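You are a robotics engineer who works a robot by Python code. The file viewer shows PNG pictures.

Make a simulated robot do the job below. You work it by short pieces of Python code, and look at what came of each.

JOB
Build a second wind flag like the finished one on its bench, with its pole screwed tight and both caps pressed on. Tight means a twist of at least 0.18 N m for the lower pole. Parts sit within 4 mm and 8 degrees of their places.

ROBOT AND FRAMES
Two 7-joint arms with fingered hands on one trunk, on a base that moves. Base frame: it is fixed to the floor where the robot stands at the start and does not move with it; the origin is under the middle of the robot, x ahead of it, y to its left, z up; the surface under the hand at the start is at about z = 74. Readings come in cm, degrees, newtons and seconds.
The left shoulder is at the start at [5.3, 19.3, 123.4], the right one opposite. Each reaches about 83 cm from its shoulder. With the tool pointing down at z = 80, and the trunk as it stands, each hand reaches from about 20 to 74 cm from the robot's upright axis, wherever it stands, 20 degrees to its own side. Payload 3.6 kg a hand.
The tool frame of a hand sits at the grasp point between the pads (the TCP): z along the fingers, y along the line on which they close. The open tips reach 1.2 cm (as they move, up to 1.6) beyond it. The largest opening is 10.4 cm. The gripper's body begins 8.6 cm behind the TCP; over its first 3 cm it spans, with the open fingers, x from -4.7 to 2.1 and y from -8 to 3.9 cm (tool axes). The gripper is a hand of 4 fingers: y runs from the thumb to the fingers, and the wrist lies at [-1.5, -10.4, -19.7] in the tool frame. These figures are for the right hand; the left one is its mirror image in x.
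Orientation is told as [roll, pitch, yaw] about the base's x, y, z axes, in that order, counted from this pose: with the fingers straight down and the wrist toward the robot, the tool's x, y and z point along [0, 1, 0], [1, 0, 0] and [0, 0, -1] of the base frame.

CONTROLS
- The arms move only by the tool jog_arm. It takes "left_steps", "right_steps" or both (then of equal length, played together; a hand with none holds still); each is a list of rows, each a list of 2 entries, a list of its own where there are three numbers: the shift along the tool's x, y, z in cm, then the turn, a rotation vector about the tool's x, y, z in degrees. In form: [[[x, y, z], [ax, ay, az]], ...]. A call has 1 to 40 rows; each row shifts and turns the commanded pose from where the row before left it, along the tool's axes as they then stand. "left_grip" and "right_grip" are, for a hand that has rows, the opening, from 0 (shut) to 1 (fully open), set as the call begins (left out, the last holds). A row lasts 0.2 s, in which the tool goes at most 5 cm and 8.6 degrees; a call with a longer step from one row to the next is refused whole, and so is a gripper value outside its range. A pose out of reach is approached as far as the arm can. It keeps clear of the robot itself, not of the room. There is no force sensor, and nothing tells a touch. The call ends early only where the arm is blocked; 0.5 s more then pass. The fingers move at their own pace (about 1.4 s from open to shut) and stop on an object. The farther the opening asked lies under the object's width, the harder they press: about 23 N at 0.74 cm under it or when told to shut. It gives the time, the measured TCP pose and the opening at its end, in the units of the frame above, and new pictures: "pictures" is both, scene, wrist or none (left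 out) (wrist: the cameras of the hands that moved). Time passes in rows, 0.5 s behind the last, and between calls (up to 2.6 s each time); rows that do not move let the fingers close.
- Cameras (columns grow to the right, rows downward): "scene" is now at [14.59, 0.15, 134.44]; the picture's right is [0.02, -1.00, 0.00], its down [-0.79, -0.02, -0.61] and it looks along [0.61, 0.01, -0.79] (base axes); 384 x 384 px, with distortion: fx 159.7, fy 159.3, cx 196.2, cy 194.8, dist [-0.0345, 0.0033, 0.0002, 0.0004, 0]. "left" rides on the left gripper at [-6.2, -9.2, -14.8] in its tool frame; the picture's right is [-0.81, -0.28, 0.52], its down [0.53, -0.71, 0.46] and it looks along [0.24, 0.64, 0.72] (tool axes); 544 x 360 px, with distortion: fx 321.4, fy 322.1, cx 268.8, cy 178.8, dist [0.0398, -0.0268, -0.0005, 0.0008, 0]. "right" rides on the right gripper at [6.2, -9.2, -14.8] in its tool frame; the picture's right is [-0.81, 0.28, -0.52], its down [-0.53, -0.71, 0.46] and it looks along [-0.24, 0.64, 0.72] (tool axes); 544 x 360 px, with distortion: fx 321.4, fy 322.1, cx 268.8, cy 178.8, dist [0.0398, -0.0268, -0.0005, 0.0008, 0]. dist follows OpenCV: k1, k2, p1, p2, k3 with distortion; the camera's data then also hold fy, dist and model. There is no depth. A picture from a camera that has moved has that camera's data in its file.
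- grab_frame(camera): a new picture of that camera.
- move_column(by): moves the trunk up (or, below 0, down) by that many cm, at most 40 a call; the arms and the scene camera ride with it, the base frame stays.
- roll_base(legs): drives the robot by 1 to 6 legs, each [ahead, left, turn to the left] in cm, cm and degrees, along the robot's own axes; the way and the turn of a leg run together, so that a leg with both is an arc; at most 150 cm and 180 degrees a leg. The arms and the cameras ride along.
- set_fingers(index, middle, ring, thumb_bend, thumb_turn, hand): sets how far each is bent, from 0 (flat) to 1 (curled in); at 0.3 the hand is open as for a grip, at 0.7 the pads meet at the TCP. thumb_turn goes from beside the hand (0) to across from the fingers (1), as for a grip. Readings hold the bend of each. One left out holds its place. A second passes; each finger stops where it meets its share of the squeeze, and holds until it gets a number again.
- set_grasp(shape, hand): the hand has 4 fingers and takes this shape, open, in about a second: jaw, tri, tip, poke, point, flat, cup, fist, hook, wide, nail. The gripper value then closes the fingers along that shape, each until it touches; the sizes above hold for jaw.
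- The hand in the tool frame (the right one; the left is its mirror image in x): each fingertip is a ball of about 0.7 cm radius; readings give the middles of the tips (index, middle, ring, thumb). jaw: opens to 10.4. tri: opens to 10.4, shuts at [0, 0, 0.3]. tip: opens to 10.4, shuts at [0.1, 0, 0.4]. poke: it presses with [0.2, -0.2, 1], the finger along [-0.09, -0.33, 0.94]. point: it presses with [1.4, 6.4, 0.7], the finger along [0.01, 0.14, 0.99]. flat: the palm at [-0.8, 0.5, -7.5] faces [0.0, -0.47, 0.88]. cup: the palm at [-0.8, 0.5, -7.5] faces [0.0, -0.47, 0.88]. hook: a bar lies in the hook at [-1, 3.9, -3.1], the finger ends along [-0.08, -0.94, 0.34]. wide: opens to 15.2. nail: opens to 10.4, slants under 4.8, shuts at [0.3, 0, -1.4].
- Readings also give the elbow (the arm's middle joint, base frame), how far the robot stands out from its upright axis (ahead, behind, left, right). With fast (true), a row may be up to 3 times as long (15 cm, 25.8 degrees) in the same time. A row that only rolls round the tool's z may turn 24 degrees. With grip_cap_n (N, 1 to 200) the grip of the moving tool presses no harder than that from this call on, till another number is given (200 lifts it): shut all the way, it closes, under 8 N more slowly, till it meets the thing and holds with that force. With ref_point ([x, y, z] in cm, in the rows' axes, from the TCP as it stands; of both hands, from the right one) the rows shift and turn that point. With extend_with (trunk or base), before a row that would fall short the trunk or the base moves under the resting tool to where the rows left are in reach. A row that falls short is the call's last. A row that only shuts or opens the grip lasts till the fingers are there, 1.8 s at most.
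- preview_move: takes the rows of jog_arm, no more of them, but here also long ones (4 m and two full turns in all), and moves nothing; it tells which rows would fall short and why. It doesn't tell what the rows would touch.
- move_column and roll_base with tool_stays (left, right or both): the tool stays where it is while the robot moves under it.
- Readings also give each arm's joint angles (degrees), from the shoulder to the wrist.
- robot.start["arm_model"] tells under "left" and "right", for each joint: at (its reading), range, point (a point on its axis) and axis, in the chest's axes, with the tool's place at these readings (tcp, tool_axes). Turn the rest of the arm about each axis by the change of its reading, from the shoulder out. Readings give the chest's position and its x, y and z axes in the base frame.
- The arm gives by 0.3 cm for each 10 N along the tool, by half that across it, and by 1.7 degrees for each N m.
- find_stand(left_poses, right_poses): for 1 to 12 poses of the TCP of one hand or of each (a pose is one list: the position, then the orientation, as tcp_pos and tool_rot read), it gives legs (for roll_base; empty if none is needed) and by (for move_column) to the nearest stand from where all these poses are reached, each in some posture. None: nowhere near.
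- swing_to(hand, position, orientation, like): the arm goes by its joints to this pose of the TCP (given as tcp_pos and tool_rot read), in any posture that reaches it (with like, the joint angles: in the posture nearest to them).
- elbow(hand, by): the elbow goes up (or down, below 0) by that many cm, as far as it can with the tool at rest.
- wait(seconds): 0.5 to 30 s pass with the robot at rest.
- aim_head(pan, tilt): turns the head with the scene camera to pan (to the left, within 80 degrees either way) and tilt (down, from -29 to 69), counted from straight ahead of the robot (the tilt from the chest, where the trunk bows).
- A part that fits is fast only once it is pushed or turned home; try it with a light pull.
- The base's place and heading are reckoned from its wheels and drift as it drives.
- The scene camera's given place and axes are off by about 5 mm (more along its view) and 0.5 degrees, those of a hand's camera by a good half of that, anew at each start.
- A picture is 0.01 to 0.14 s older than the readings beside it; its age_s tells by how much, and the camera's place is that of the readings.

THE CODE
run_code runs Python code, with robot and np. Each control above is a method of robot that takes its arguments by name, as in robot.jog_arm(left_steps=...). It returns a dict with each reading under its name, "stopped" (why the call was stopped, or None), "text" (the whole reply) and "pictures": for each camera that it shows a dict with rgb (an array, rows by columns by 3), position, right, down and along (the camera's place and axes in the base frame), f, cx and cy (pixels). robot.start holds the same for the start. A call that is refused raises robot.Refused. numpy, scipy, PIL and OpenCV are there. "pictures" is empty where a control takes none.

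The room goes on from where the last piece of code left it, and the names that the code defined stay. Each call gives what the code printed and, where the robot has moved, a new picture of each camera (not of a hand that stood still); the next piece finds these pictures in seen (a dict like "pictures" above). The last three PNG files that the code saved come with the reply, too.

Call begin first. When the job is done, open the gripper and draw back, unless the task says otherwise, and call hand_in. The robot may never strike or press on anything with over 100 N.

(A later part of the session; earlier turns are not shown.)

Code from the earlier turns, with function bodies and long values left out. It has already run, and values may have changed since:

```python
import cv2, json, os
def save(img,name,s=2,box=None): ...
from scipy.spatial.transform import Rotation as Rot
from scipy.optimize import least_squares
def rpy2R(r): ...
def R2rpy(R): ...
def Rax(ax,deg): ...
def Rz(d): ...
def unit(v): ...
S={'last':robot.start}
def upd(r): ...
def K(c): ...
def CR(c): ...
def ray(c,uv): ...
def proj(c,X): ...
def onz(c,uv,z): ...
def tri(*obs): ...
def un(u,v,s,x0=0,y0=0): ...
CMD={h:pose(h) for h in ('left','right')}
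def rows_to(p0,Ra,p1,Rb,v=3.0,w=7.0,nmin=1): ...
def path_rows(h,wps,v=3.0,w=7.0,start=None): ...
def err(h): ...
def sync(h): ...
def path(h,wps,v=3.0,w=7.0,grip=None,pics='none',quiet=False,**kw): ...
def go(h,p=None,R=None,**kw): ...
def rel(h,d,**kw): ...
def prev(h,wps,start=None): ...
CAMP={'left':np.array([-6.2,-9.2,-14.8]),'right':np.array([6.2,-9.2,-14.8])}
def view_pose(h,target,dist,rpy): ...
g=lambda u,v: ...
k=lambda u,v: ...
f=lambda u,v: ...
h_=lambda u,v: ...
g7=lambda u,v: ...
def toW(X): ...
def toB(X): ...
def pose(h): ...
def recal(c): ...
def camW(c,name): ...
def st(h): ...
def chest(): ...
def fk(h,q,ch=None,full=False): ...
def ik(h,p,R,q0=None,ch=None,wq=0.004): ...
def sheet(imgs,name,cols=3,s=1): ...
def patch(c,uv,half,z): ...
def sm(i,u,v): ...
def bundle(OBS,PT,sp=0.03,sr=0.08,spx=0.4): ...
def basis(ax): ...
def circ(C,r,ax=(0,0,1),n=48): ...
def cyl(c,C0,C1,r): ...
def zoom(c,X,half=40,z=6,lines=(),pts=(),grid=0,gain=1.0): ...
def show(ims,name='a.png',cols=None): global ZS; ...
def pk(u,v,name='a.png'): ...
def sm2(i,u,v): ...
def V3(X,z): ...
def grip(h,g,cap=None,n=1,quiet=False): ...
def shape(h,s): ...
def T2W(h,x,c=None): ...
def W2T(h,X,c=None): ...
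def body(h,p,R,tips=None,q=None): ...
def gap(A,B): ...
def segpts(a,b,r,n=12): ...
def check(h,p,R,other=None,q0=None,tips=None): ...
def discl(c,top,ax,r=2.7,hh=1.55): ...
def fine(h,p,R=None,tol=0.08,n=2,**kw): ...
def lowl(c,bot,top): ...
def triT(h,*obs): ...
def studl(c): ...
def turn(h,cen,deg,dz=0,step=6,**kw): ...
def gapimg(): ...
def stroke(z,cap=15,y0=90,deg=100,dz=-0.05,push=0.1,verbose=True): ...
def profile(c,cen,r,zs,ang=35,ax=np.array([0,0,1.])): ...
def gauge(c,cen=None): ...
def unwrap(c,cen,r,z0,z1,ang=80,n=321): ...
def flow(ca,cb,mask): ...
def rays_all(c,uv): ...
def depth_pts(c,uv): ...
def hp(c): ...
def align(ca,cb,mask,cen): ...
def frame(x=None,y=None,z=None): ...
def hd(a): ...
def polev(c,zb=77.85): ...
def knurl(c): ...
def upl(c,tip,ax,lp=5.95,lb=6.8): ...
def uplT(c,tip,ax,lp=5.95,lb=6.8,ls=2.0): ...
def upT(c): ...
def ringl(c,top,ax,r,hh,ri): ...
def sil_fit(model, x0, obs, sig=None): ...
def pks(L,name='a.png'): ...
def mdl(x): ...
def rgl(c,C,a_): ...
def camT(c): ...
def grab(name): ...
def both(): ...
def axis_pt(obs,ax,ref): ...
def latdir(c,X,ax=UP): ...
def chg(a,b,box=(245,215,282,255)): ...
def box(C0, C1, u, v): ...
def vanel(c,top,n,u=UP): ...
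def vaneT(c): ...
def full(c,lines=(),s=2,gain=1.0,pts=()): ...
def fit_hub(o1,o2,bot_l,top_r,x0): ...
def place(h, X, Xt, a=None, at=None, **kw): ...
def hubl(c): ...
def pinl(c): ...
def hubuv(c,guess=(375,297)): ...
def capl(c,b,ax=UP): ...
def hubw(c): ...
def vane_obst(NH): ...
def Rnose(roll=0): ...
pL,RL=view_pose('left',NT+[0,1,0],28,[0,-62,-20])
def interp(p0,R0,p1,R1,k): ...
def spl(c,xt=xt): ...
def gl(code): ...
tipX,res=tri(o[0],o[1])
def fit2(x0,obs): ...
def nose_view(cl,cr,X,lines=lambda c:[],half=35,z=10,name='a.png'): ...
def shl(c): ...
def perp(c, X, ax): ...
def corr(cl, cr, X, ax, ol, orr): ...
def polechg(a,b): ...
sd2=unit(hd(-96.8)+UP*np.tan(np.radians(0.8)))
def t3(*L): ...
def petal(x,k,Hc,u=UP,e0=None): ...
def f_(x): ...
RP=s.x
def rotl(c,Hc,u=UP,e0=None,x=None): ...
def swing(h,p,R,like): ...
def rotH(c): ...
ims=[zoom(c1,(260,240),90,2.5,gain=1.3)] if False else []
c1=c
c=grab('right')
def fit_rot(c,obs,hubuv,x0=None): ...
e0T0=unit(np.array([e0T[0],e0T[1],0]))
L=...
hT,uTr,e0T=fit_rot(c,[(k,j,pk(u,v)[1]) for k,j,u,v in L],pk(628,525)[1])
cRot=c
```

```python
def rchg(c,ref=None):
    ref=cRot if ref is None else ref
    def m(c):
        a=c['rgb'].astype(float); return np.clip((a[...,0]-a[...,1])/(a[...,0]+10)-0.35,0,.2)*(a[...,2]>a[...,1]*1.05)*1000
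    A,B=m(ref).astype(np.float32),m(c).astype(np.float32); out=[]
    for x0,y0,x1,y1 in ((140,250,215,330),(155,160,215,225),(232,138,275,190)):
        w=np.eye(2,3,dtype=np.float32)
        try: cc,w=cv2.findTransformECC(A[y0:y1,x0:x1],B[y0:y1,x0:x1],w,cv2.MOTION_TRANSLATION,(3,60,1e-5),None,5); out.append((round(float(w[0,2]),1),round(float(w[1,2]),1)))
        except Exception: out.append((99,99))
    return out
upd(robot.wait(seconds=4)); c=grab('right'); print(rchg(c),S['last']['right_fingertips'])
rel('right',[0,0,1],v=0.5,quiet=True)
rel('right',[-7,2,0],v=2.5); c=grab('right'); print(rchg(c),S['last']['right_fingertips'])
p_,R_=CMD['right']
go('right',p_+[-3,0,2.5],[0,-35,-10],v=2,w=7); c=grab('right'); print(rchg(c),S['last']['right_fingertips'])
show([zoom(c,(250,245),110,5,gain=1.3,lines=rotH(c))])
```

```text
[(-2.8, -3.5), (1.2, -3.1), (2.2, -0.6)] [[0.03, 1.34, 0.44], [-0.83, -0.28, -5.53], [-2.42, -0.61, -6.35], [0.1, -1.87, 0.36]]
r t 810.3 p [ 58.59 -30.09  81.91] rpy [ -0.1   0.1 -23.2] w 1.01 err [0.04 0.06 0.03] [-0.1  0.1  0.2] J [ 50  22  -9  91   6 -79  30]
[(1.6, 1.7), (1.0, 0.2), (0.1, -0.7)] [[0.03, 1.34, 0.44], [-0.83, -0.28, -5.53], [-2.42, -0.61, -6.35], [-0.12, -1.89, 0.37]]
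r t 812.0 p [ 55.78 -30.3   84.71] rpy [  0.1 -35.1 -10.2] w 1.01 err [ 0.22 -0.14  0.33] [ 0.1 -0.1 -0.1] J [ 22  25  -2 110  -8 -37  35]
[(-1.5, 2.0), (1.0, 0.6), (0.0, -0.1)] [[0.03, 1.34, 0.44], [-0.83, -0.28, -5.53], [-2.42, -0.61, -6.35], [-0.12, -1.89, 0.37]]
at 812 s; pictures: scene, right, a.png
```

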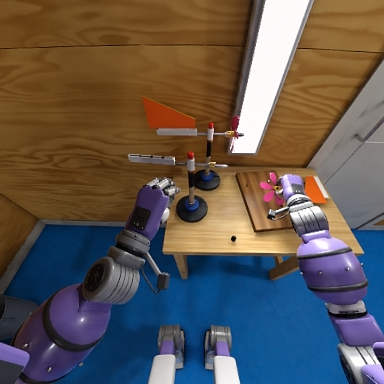

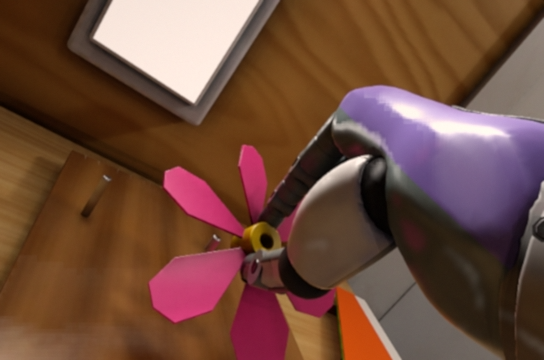

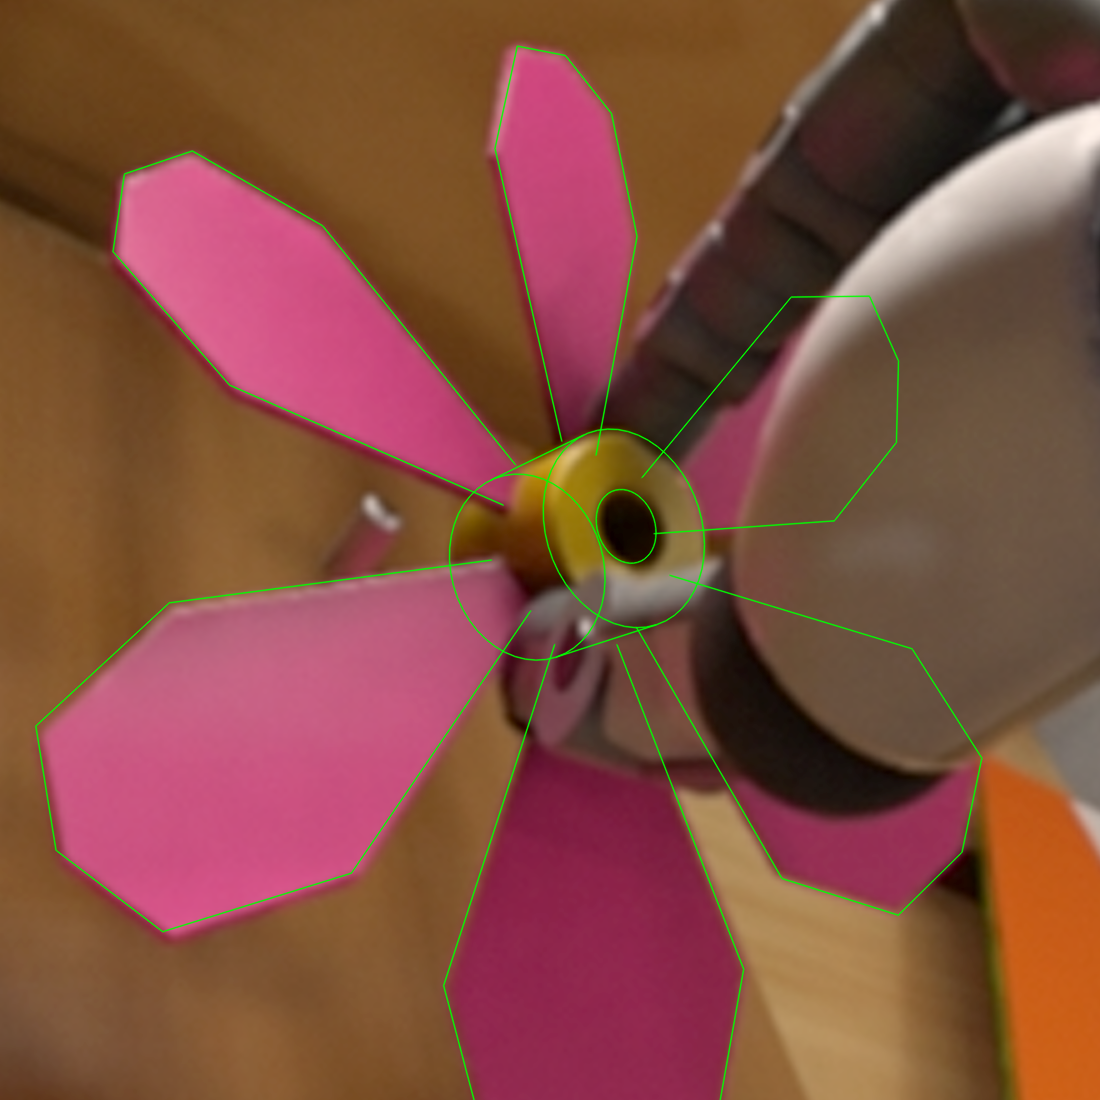

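```python
NH=-97.0; NT=tipX.copy(); sd=sd2.copy()
chH=(np.array([1.15,0.05,128.5]),Rax(np.array([0,1.,0]),15))
def Rfor(roll):
    R=Rnose(roll); a=R@uTr; n_=np.cross(a,sd); return Rax(n_,np.degrees(np.arcsin(np.linalg.norm(n_))))@R
for roll in (15,30,45):
    R=Rfor(roll); p=NT+sd*3.5-R@hT
    for ch in (None,chH):
        q,e=ik('right',p,R,q0=[24,25,0,91,87,-57,49],ch=ch); print(roll,q.round(0),round(e,2))
    check('right',p,R,q0=q); check('right',p-sd*5.5,R,q0=q)
for rpy,d_ in (([0,-62,-20],28),([0,0,-20],28),([0,-10,-25],28),([0,-15,-35],28)):
    p,R=view_pose('left',NT+[0,1,0],d_,rpy); print(rpy,(p+R@CAMP['left']-NT).round(1))
    for ch in (None,chH):
        q,e=ik('left',p,R,q0=[-1,9,-19,118,107,1,-105] if rpy[1]<-40 else [20,40,-30,110,60,-60,-40],ch=ch); print(q.round(0),round(e,2))
    check('left',p,R,q0=q,other=(NT+sd*3,Rfor(30)))
```

```text
15 [ 32.  28.   2. 112.  80. -56.  54.] 0.0
15 [ 23.  23.  -1.  94.  86. -53.  34.] 0.0
r [ 50.51 -12.38  99.27] q [ 32  28   3 112  80 -57  54] e0.00 other16.3 table21.3 {'model': np.float64(8.0), 'wall': np.float64(20.9), 'base': np.float64(23.7), 'vane': np.float64(2.0), 'pole': np.float64(12.3)}
r [51.16 -6.92 99.2 ] q [ 34  20  -2 114  69 -57  59] e0.00 other11.8 table21.3 {'model': np.float64(7.0), 'wall': np.float64(20.5), 'base': np.float64(20.8), 'vane': np.float64(-0.3), 'pole': np.float64(6.8)}
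30 [ 36.  32.   0. 112.  78. -64.  72.] 0.0
30 [ 26.  26.  -4.  94.  81. -59.  54.] 0.0
r [ 50.53 -12.39  99.22] q [ 36  32   0 112  78 -64  72] e0.00 other16.4 table20.8 {'model': np.float64(8.2), 'wall': np.float64(21.1), 'base': np.float64(23.4), 'vane': np.float64(2.0), 'pole': np.float64(12.3)}
r [51.18 -6.93 99.14] q [ 39  25  -5 114  68 -64  77] e0.00 other11.9 table20.7 {'model': np.float64(7.3), 'wall': np.float64(20.7), 'base': np.float64(20.3), 'vane': np.float64(-0.4), 'pole': np.float64(6.8)}
45 [ 41.  34.  -3. 110.  80. -72.  86.] 0.0
45 [ 31.  28.  -7.  93.  79. -66.  70.] 0.0
r [ 50.54 -12.39  99.17] q [ 41  34  -3 110  80 -72  86] e0.00 other16.6 table20.3 {'model': np.float64(8.7), 'wall': np.float64(21.4), 'base': np.float64(23.1), 'vane': np.float64(1.9), 'pole': np.float64(12.3)}
r [51.19 -6.93 99.09] q [ 44  27  -8 112  71 -72  92] e0.00 other12.1 table20.3 {'model': np.float64(7.8), 'wall': np.float64(21.1), 'base': np.float64(19.9), 'vane': np.float64(-0.4), 'pole': np.float64(6.8)}
[0, -62, -20] [-25.4  12.7  -0.7]
[  15.   27.  -32.  139.  134.   28. -123.] 0.01
[  -2.   11.  -20.  119.  108.    2. -104.] 0.0
l [43.85  4.17 99.59] q [  16   27  -32  139  134   29 -123] e0.01 other13.1 table22.7 {'model': np.float64(19.7), 'wall': np.float64(29.7), 'base': np.float64(20.6), 'vane': np.float64(5.7), 'pole': np.float64(6.0)}
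[0, 0, -20] [-12.1   7.9  24.3]
[  90.   17.  -40.  115.   44. -113.   41.] 0.01
[  59.    8.  -30.  110.   22. -107.   22.] 0.0
l [ 49.48   2.12 108.61] q [  90   17  -40  115   44 -113   41] e0.00 other12.9 table33.3 {'model': np.float64(14.3), 'wall': np.float64(20.6), 'base': np.float64(27.9), 'vane': np.float64(8.2), 'pole': np.float64(4.6)}
[0, -10, -25] [-15.1  10.6  21.5]
[  74.   10.  -26.  126.   29. -113.   23.] 0.01
[ 50.  11. -27. 119.  21. -97.  15.] 0.0
l [ 48.88   2.86 107.69] q [  74   10  -26  126   29 -113   24] e0.00 other13.0 table32.4 {'model': np.float64(14.9), 'wall': np.float64(21.6), 'base': np.float64(27.0), 'vane': np.float64(7.4), 'pole': np.float64(4.1)}
[0, -15, -35] [-14.7  14.1  19.9]
[  71.   16.  -23.  125.   38. -100.   15.] 0.01
[ 48.  16. -24. 117.  33. -85.   6.] 0.0
l [ 50.11   3.45 107.12] q [  70   13  -21  125   37 -102   13] e0.00 other13.4 table31.9 {'model': np.float64(13.4), 'wall': np.float64(20.5), 'base': np.float64(26.4), 'vane': np.float64(6.6), 'pole': np.float64(3.3)}
at 812 s; pictures: none, as the robot has not moved
```

```python
Rr=Rfor(30); pr=NT+sd*14-Rr@hT
p_,R_=CMD['right']; q=None
for p,R in interp(p_,R_,pr,Rr,5): q=check('right',p,R,q0=q)
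go('right',pr,Rr,v=2,w=6)
r=upd(robot.move_column(by=10,tool_stays='both')); print(r['stopped']); st('right'); st('left'); print(chest()[0])
c=grab('right'); print(rchg(c),S['last']['right_fingertips'])
show([zoom(c,(250,245),110,5,gain=1.3,lines=rotH(c))])
```

```text
r [ 54.3  -28.69  87.37] q [ 24  33   0 115  18 -49  38] e0.00 other24.4 table11.3 {'model': np.float64(17.8), 'wall': np.float64(18.7), 'base': np.float64(26.5), 'vane': np.float64(14.6), 'pole': np.float64(24.0)}
r [ 53.05 -27.22  90.37] q [ 27  37   5 115  41 -58  42] e0.00 other28.0 table14.7 {'model': np.float64(16.6), 'wall': np.float64(19.4), 'base': np.float64(26.6), 'vane': np.float64(17.7), 'pole': np.float64(26.6)}
r [ 51.8  -25.75  93.37] q [ 30  38  10 111  61 -65  46] e0.00 other29.7 table18.1 {'model': np.float64(15.2), 'wall': np.float64(20.2), 'base': np.float64(27.5), 'vane': np.float64(15.6), 'pole': np.float64(25.1)}
r [ 50.54 -24.28  96.37] q [ 32  36  14 107  77 -72  51] e0.00 other27.5 table19.6 {'model': np.float64(14.3), 'wall': np.float64(21.2), 'base': np.float64(28.7), 'vane': np.float64(13.6), 'pole': np.float64(23.9)}
r [ 49.29 -22.81  99.37] q [ 33  33  16 103  89 -76  59] e0.00 other26.0 table20.9 {'model': np.float64(13.9), 'wall': np.float64(22.4), 'base': np.float64(29.7), 'vane': np.float64(12.4), 'pole': np.float64(22.8)}
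r t 816.0 p [ 49.34 -22.9   99.46] rpy [84.  29.9 -5.1] w 1.17 err [ 0.05 -0.09  0.09] [ 0.1 -0.2  0.1] J [ 33  36  15 103  92 -73  59]
None
r t 818.3 p [ 49.21 -22.82  99.38] rpy [84.  30.5 -5. ] w 1.17 err [-0.08 -0.01  0.01] [0.2 0.4 0.2] J [ 25  30   9  84  90 -71  42]
l t 818.3 p [41.38  5.7  99.16] rpy [  0.2 -61.9 -19.9] w 0.0 err [ 0.14 -0.08 -0.03] [0.1 0.1 0.3] J [ -10    2  -10  121  103  -10 -104]
[  0.74  -0.04 128.94]
[(-1.6, -0.9), (2.5, 0.6), (0.9, 1.7)] [[0.03, 1.34, 0.44], [-0.83, -0.28, -5.53], [-2.42, -0.61, -6.35], [0.05, -1.84, 0.31]]
at 818 s; pictures: scene, right, a.png
```

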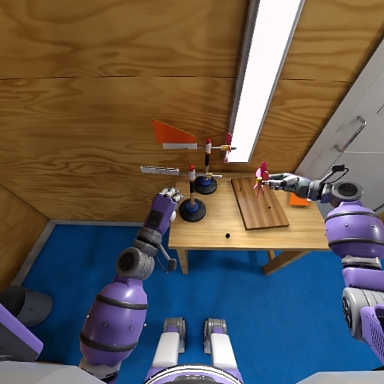

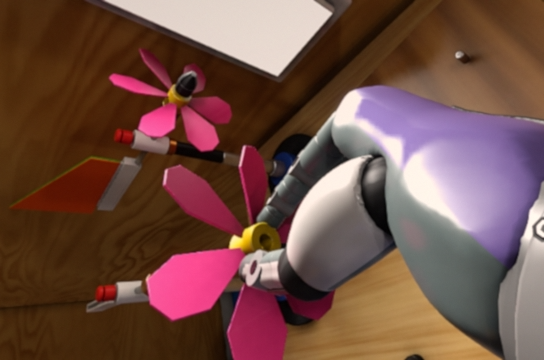

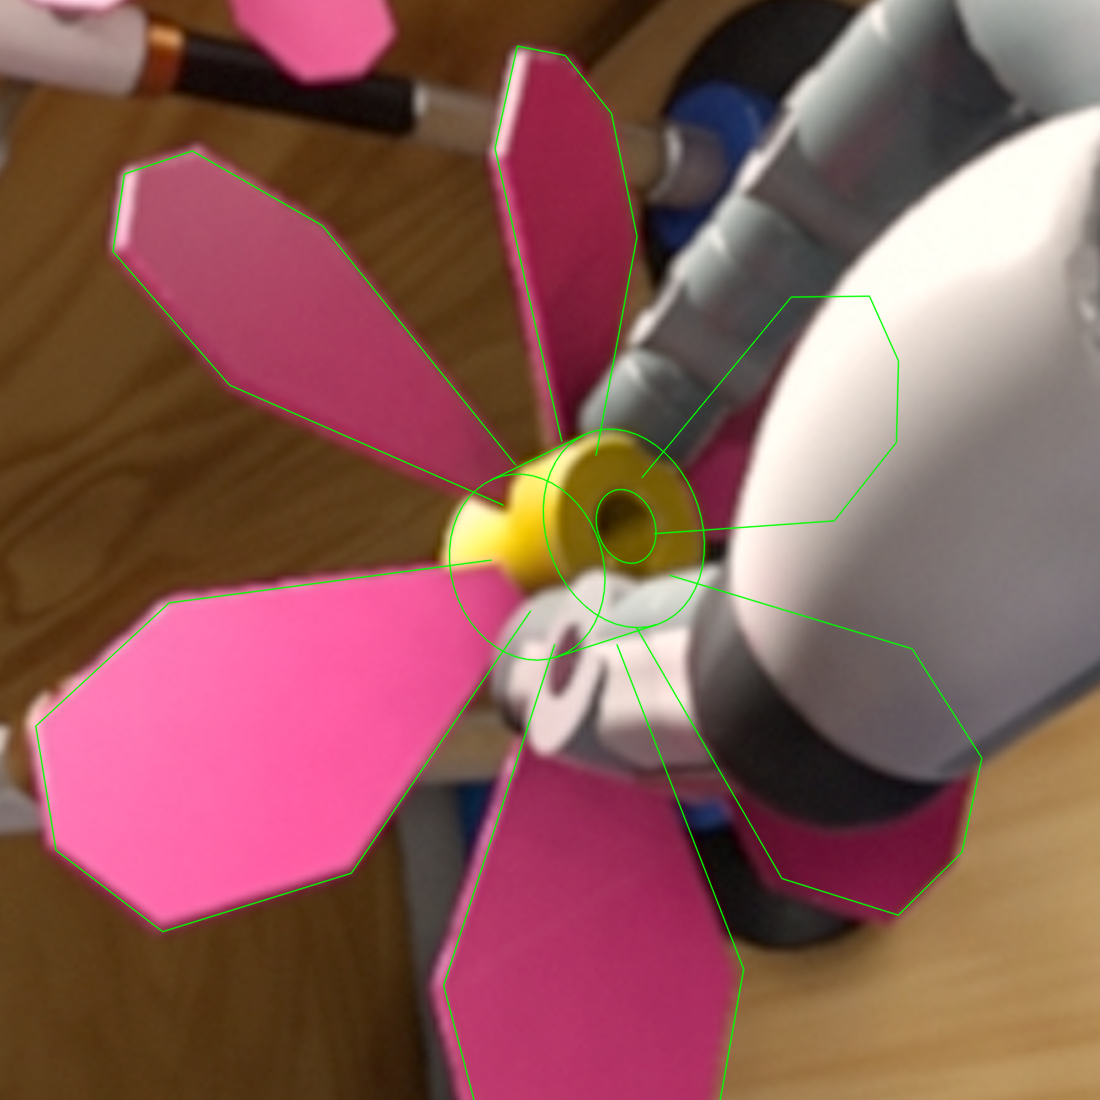

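```python
go('left',pL+[-1,0,0],RL,v=1.5,quiet=True)
fT=hT-uTr*2.0   # front face centre of the hub, tool frame
pgo=NT+sd*2.5-Rr@fT
off=Rr@np.array([-1.0,-1.6,0])
go('right',pgo+off,Rr,v=1.5)
cl,cr=both()
show([zoom(cl,NT+sd*2,60,6,gain=1.3,lines=[]),zoom(cr,(230,245),60,6,gain=1.3)])
show([full(cl,rotH(cl),s=2)],'b.png')
```

```text
r t 821.0 p [ 48.43 -13.36  99.41] rpy [83.9 30.5 -5. ] w 1.17 err [-0.1  -0.05  0.23] [0.1 0.4 0.3] J [ 22  23   2  97  79 -64  53]
at 821 s; pictures: scene, right, left, a.png, b.png
```

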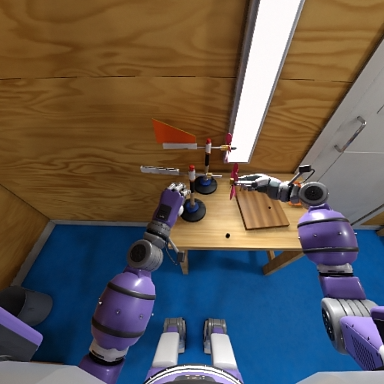

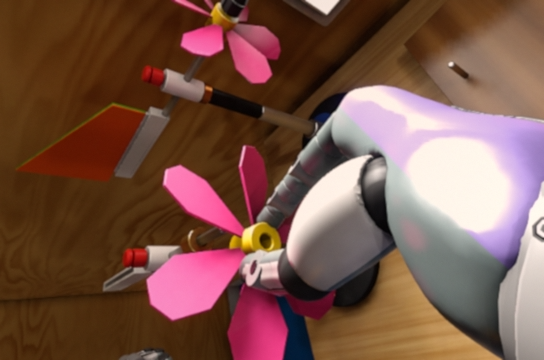

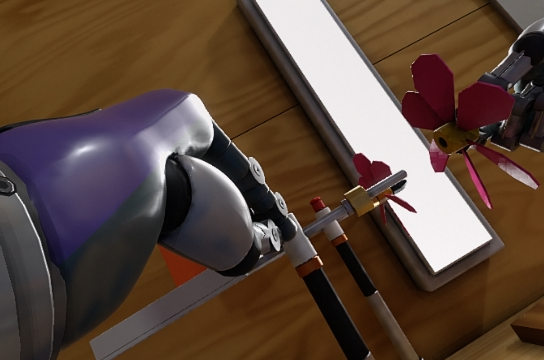

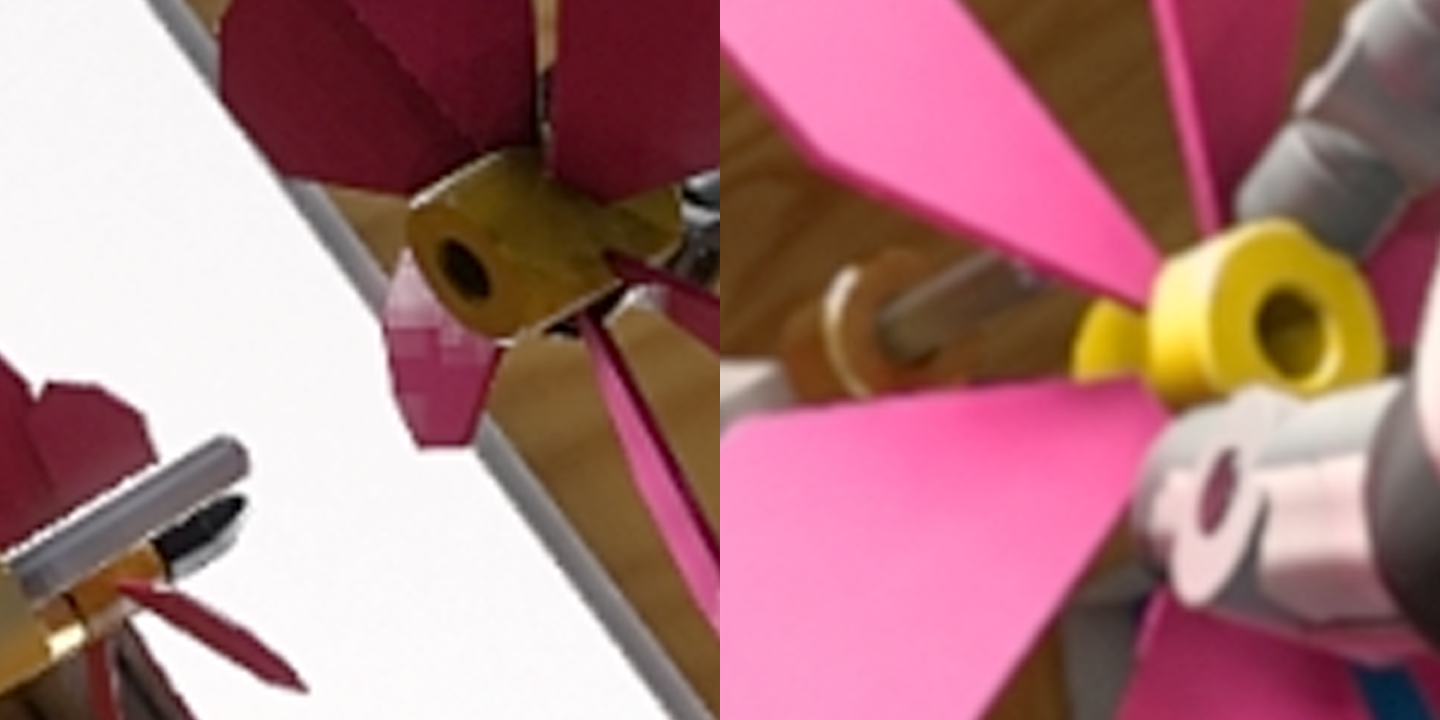

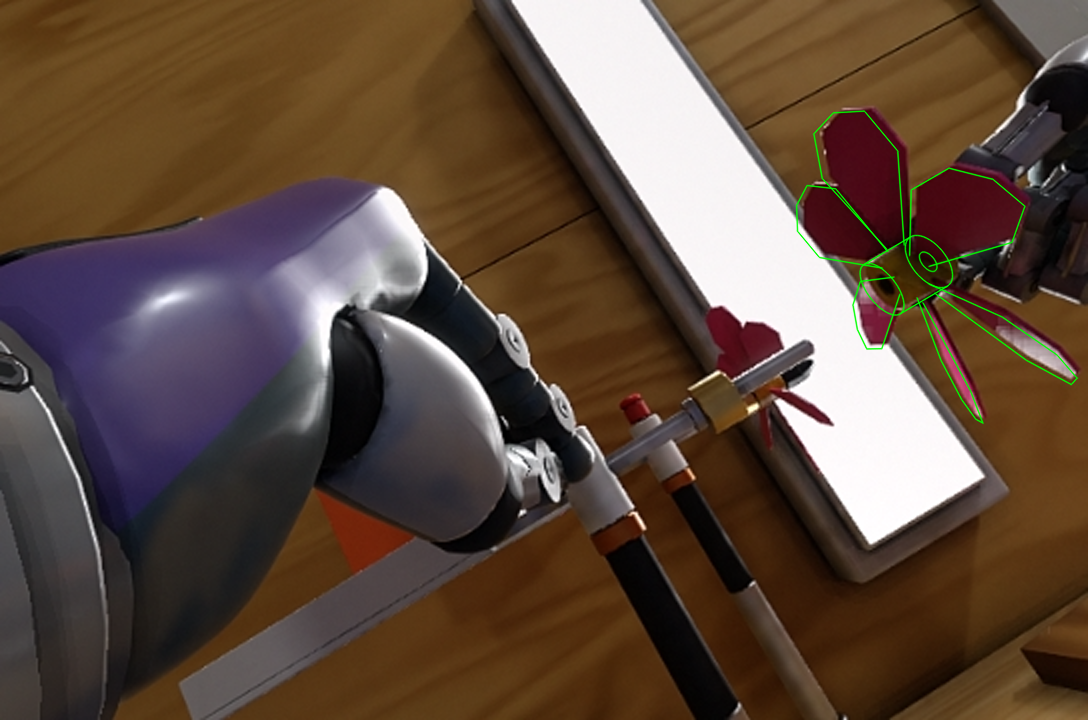

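```python
pR,RR=cr['tcp']['right']; u_=RR@uTr
Xf,res=fit2(pR+RR@fT,[(pk(463,268),0*u_),(pk(1295,335),2.0*u_)]); print(Xf,res,W2T('right',Xf,cr),fT)
# tip: on the left ray, and on the plane of the shaft as the right camera sees it
o1,d1=ray(*pk(234,457)); o2,d2=ray(*pk(1025,273)); nn=unit(np.cross(d2,sd)); tt=(o2-o1)@nn/(d1@nn); T1=o1+d1*tt; print(T1,tri(pk(234,457),pk(1035,268)),NT)
show([zoom(cl,NT+sd*2,60,6,gain=1.3,lines=cyl(cl,T1,T1-sd*3.7,.35)),zoom(cr,(230,245),60,6,gain=1.3,lines=cyl(cr,T1,T1-sd*3.7,.35)+[circ(T1-sd*3.7,1.08,sd)])],'b.png')
```

```text
[ 48.35 -10.97  99.38] [-0.2 -0.1  0.2  0. ] [ 0.13 -0.2   2.25] [ 0.12 -0.08  2.43]
[50.79 -8.3  98.84] (array([50.68, -8.18, 98.94]), array([0.12, 0.12])) [50.8  -8.46 99.12]
at 821 s; pictures: b.png
```

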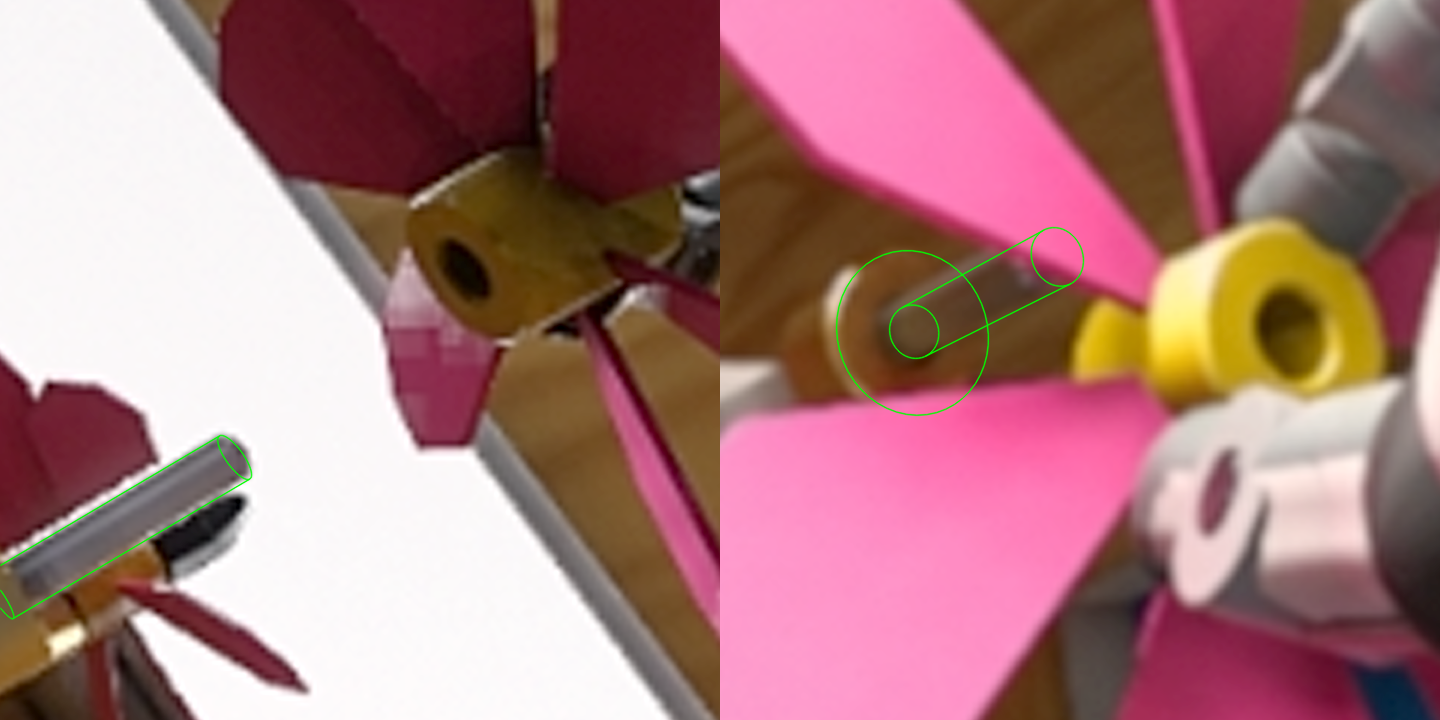

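```python
T1=np.array([50.78,-8.29,98.88])
rel('right',T1+sd*0.7-Xf,v=0.6)
pA,RA=view_pose('left',T1+[0,1,0],28,[0,-40,-20]); pB,RB=view_pose('left',T1+[0,1,0],28,[0,-80,-20])
for p,R in ((pL+[-1,0,11],RL),(pL+[-1,0,-9],RL)): check('left',p,R)
go('left',pL+[0,-1,11],RL,v=2.5); cH=grab('left')
go('left',pL+[0,0,-9],RL,v=2.5); cLo,cr=both()
show([zoom(c,T1+sd*0.4,30,12,gain=1.4) for c in (cH,cLo)])
```

```text
r t 822.7 p [ 50.76 -11.48  98.95] rpy [84.  30.5 -5. ] w 1.17 err [-0.12 -0.15  0.26] [0.2 0.4 0.2] J [ 26  21  -1  92  77 -62  52]
l [ 43.25   3.79 110.19] q [ -5 -21  -5 136  44 -36 -57] e0.01 other16.4 table33.3 {'model': np.float64(21.6), 'wall': np.float64(29.9), 'base': np.float64(30.6), 'vane': np.float64(12.4), 'pole': np.float64(9.8)}
l [43.25  3.79 90.19] q [  -6  -14    2   98  117  -32 -131] e0.01 other15.3 table13.3 {'model': np.float64(22.6), 'wall': np.float64(29.9), 'base': np.float64(12.5), 'vane': np.float64(8.4), 'pole': np.float64(6.5)}
l t 824.2 p [ 44.36   2.71 110.03] rpy [  0.3 -61.9 -20. ] w 0.0 err [ 0.12 -0.08 -0.16] [0.2 0.  0.3] J [  18   30  -40  134  136   36 -119]
l t 826.5 p [44.39  3.74 90.29] rpy [  0.2 -62.2 -19.9] w 0.0 err [ 0.14 -0.04  0.1 ] [ 0.  -0.2  0.3] J [ 10  25 -42  97  63  31 -46]
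at 827 s; pictures: scene, right, left, a.png
```

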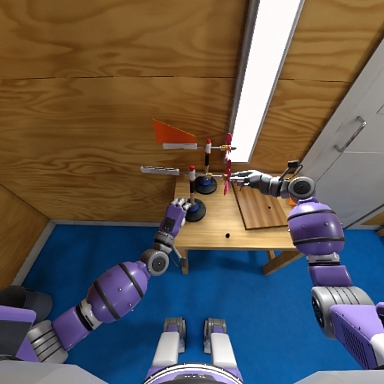

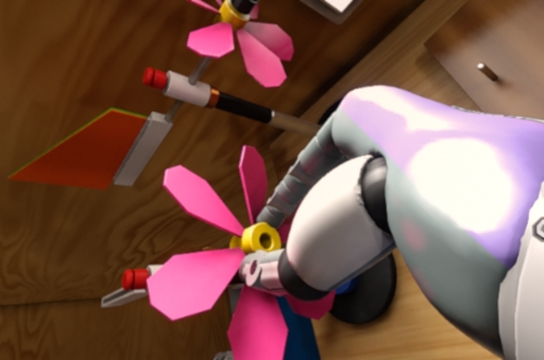

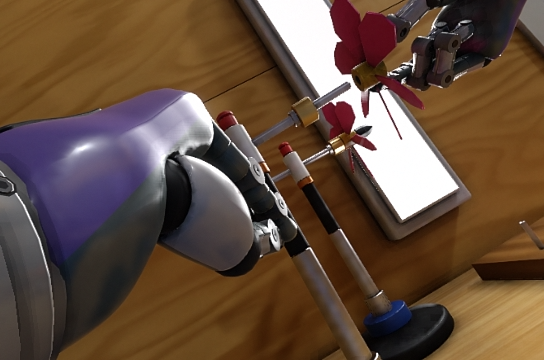

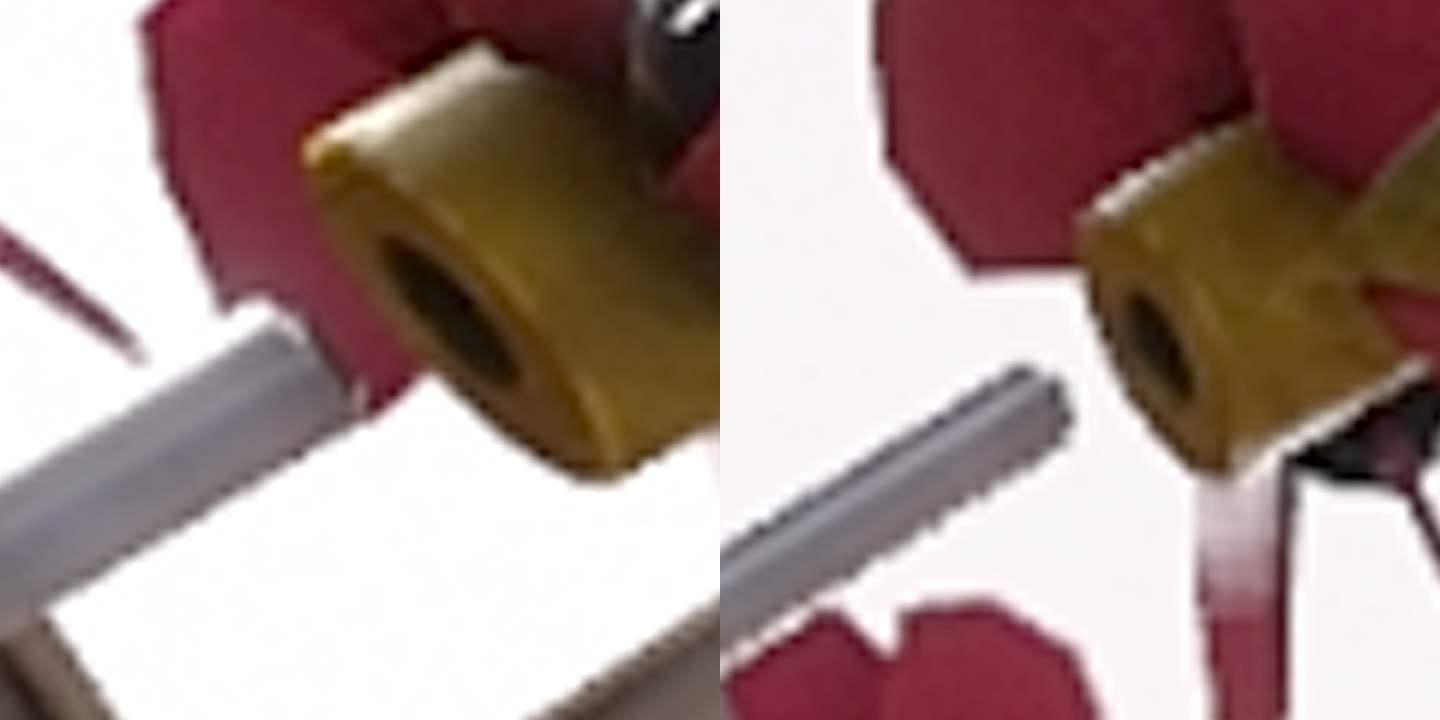

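```python
dd=corr(cH,cLo,T1,sd,-0.10,0.0); print(dd)
rel('right',dd*0.8-sd*0.4,v=0.2)
cLo=grab('left')
go('left',pL+[0,-1,11],RL,v=3,quiet=True); cH,cr=both(); st('left')
show([zoom(c,T1+sd*0.2,30,12,gain=1.4) for c in (cH,cLo)])
```

```text
[[ 0.35 -0.03  0.94]
 [-0.35  0.06  0.93]
 [-0.12 -0.99  0.01]]
[ 0.14 -0.02  0.05]
r t 827.4 p [ 50.89 -10.97  99.03] rpy [84.  30.5 -5. ] w 1.17 err [-0.15 -0.03  0.31] [0.2 0.4 0.2] J [ 26  20  -2  92  76 -62  52]
l t 829.3 p [ 44.32   2.72 110.12] rpy [ -0.2 -62.  -19.6] w 0.0 err [ 0.08 -0.07 -0.07] [-0.1  0.   0.2] J [  18   30  -40  133  136   36 -118]
at 829 s; pictures: scene, right, left, a.png
```

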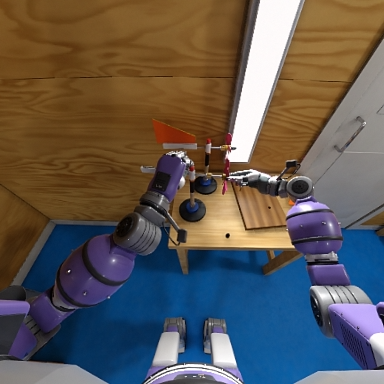

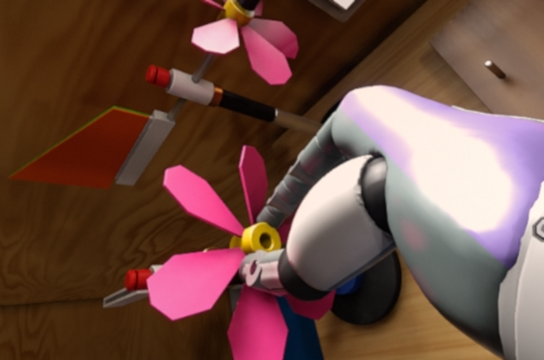

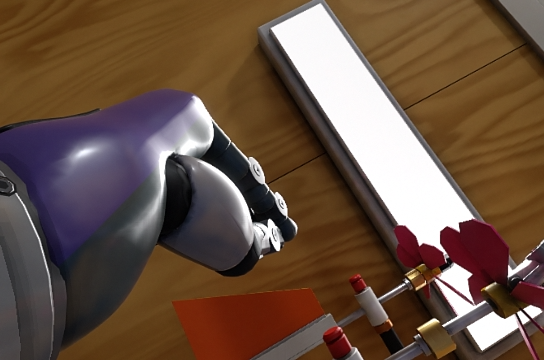

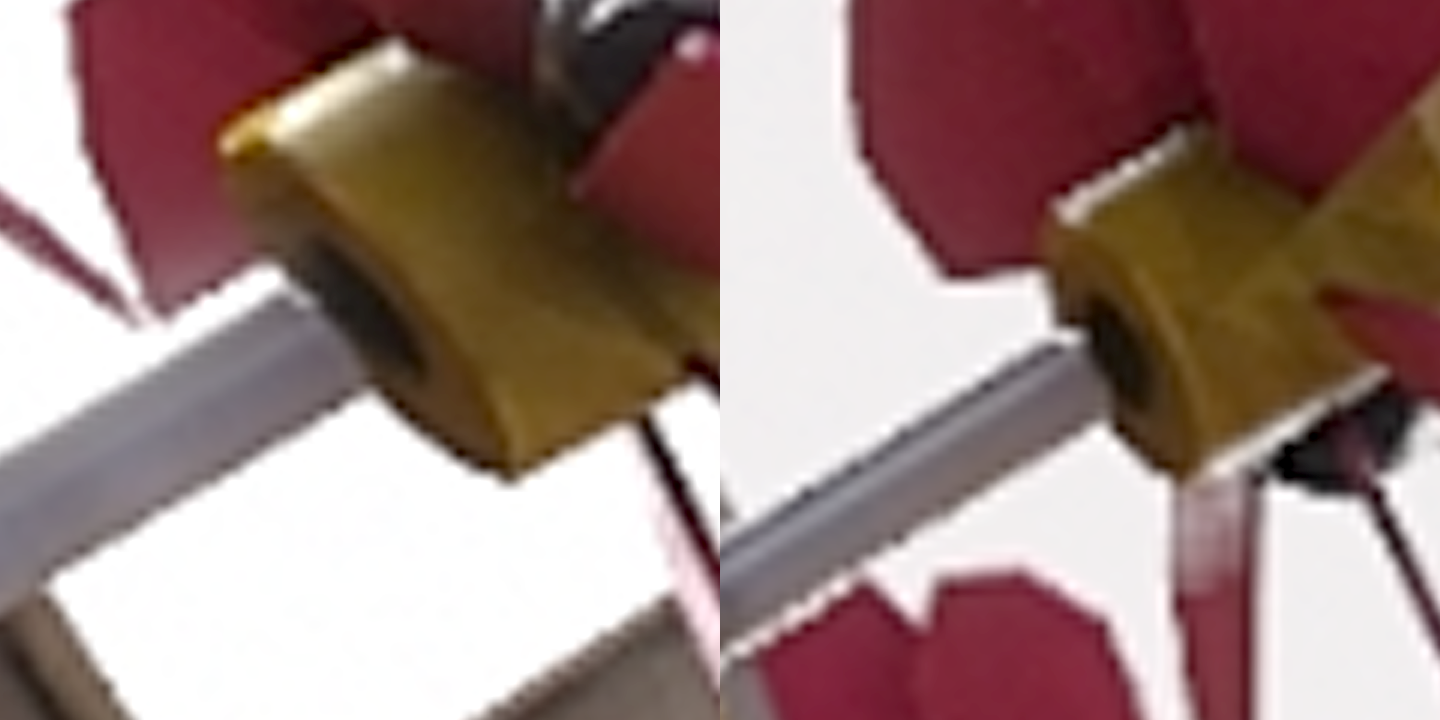

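```python
rel('right',[0,0,-0.05],v=0.2,quiet=True)
ref=grab('right'); ims=[]
for i in range(4):
    rel('right',-sd*0.3,v=0.15,quiet=True)
    cl,cr=both(); ch_=chg(ref,cr,(245,222,280,252)); print(i,ch_,rchg(cr,ref),err('right')[0].round(2))
    ims+=[zoom(cl,T1,45,4,gain=1.5),zoom(cr,(255,240),45,4,gain=1.3)]
    if max(abs(ch_[0]),abs(ch_[1]))>1.3: break
show(ims[0::2]+ims[1::2],cols=len(ims)//2)
```

```text
0 (-0.0, 0.02, 1.0) [(0.0, 0.0), (-0.1, -0.1), (-0.0, -0.1)] [ 0.01 -0.14  0.05]
1 (0.01, 0.01, 0.997) [(0.2, 0.0), (0.4, 0.0), (-0.1, -0.1)] [-0.06 -0.18  0.08]
2 (0.01, 0.01, 0.997) [(0.1, -0.1), (0.3, 0.0), (-0.1, -0.1)] [-0.03  0.01  0.1 ]
3 (0.04, 0.01, 0.997) [(0.3, -0.2), (0.2, -0.1), (-0.1, -0.1)] [-0.13 -0.08  0.03]
at 832 s; pictures: scene, right, a.png
```

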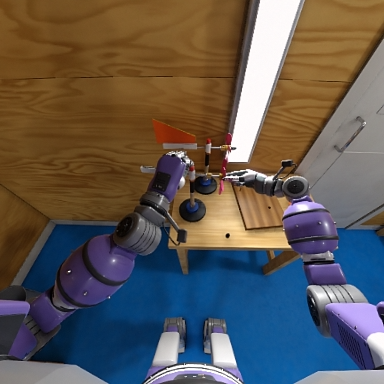

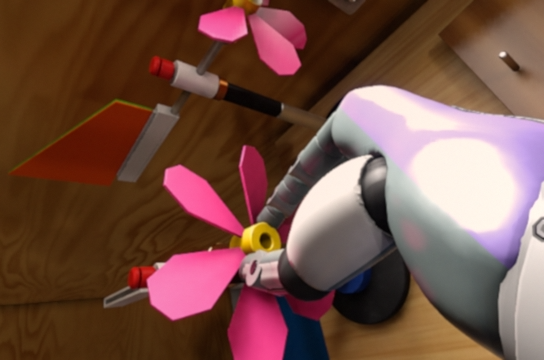

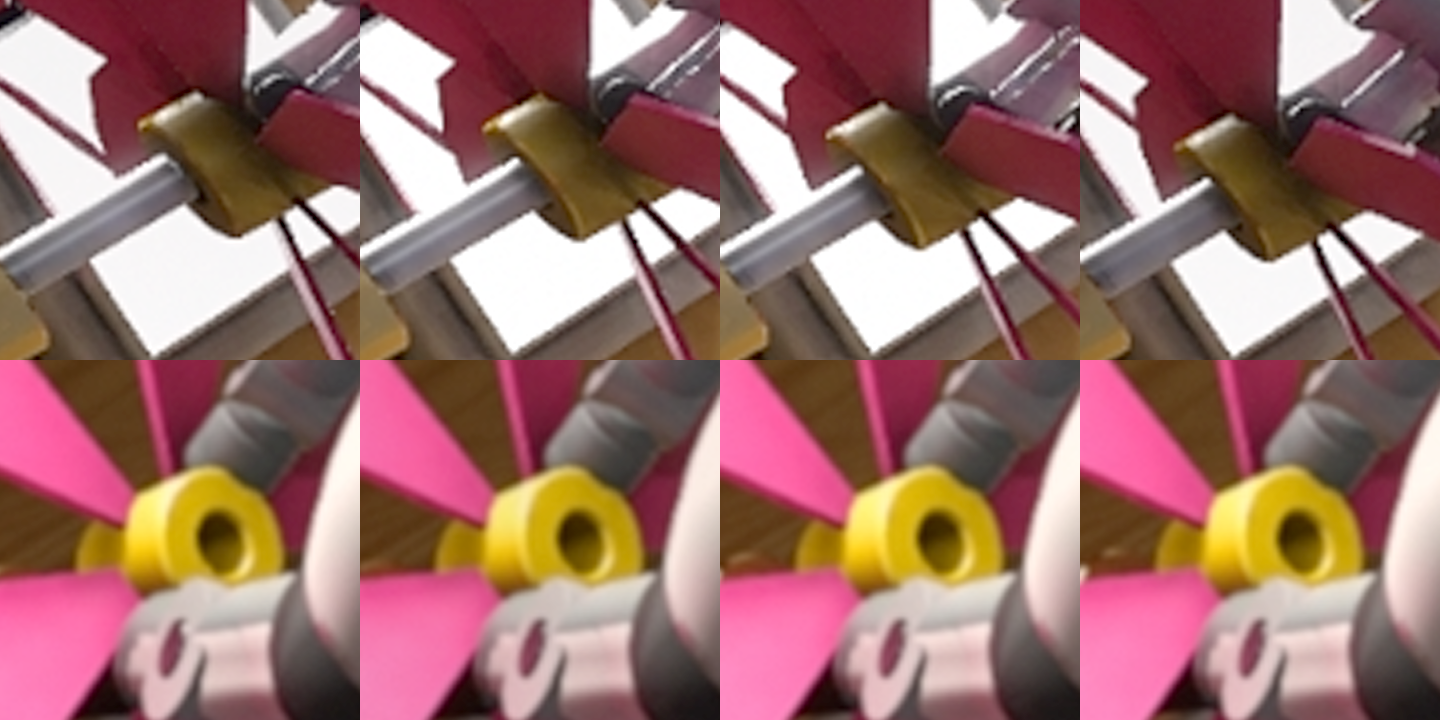

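```python
go('left',pL+[0,-1,4],RL,v=2.5,quiet=True)
refL=grab('left'); ims=[]
for s_ in (0.6,0.6,0.6,0.6):
    rel('right',-sd*s_,v=0.2,quiet=True)
    cl,cr=both(); ch_=chg(ref,cr,(245,222,280,252)); pc=polechg(refL,cl); print(ch_,rchg(cr,ref),pc,err('right')[0].round(2))
    ims+=[zoom(cl,T1-sd*2.5,45,4,gain=1.5),zoom(cr,(255,240),45,4,gain=1.3)]
    if max(abs(pc[0]),abs(pc[1]))>1: break
show(ims[0::2]+ims[1::2],cols=len(ims)//2)
```

```text
(0.02, 0.03, 0.995) [(0.4, -0.3), (-0.1, -0.5), (-0.2, 0.1)] (0.44, -0.14, 0.977) [-0.16 -0.02  0.11]
(0.39, -0.08, 0.963) [(0.2, -0.3), (-0.1, -0.5), (-0.2, 0.1)] (0.43, -0.01, 0.976) [-0.04 -0.05  0.11]
(0.22, 0.4, 0.69) [(0.4, -0.5), (-0.3, -0.7), (-0.3, 0.1)] (0.36, 0.34, 0.97) [-0.12  0.06  0.09]
(-0.18, 0.34, 0.733) [(0.7, -0.3), (-0.3, -0.6), (-0.4, -0.1)] (0.55, 0.03, 0.979) [-0.19  0.07  0.14]
at 837 s; pictures: scene, right, left, a.png
```

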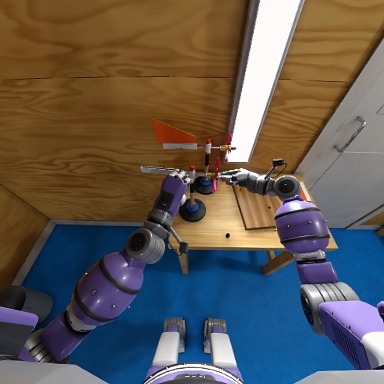

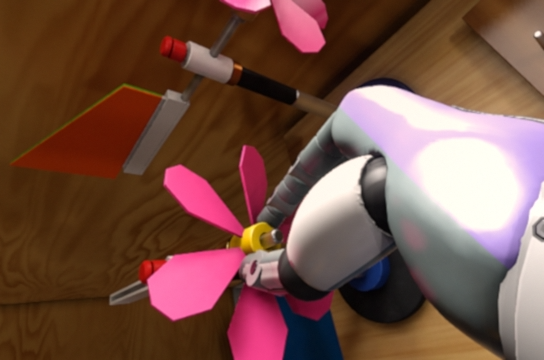

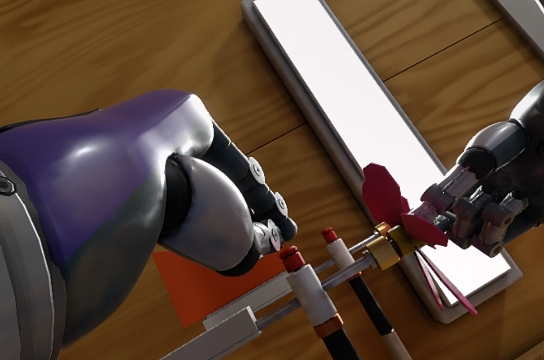

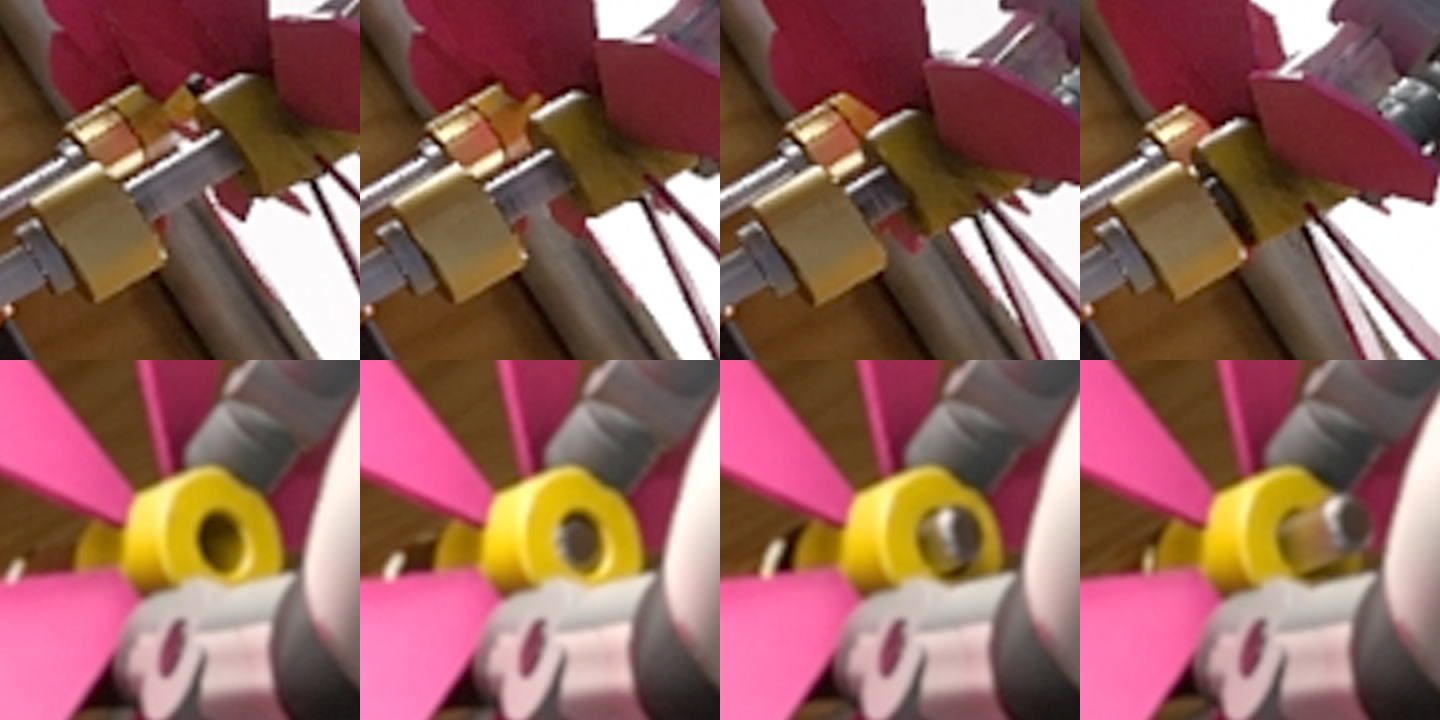

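```python
ims=[]; refL=cl
for s_ in (0.2,0.12,0.1):
    rel('right',-sd*s_,v=0.15,quiet=True)
    cl,cr=both(); pc=polechg(refL,cl); print(rchg(cr,ref),pc,err('right')[0].round(2))
    ims+=[zoom(cl,T1-sd*4.3,25,10,gain=1.5)]
    if max(abs(pc[0]),abs(pc[1]))>0.7: break
show(ims)
```

```text
[(0.7, -0.3), (-0.4, -0.7), (-0.4, 0.1)] (-0.21, 0.08, 0.987) [-0.16  0.1   0.05]
[(0.5, -0.1), (-0.8, -0.4), (-0.4, 0.1)] (-0.34, 0.07, 0.983) [ 0.08 -0.02  0.18]
[(0.5, 0.9), (-1.3, 0.6), (-0.8, 0.1)] (-0.37, 0.37, 0.978) [ 0.06 -0.08  0.17]
at 838 s; pictures: scene, right, a.png
```

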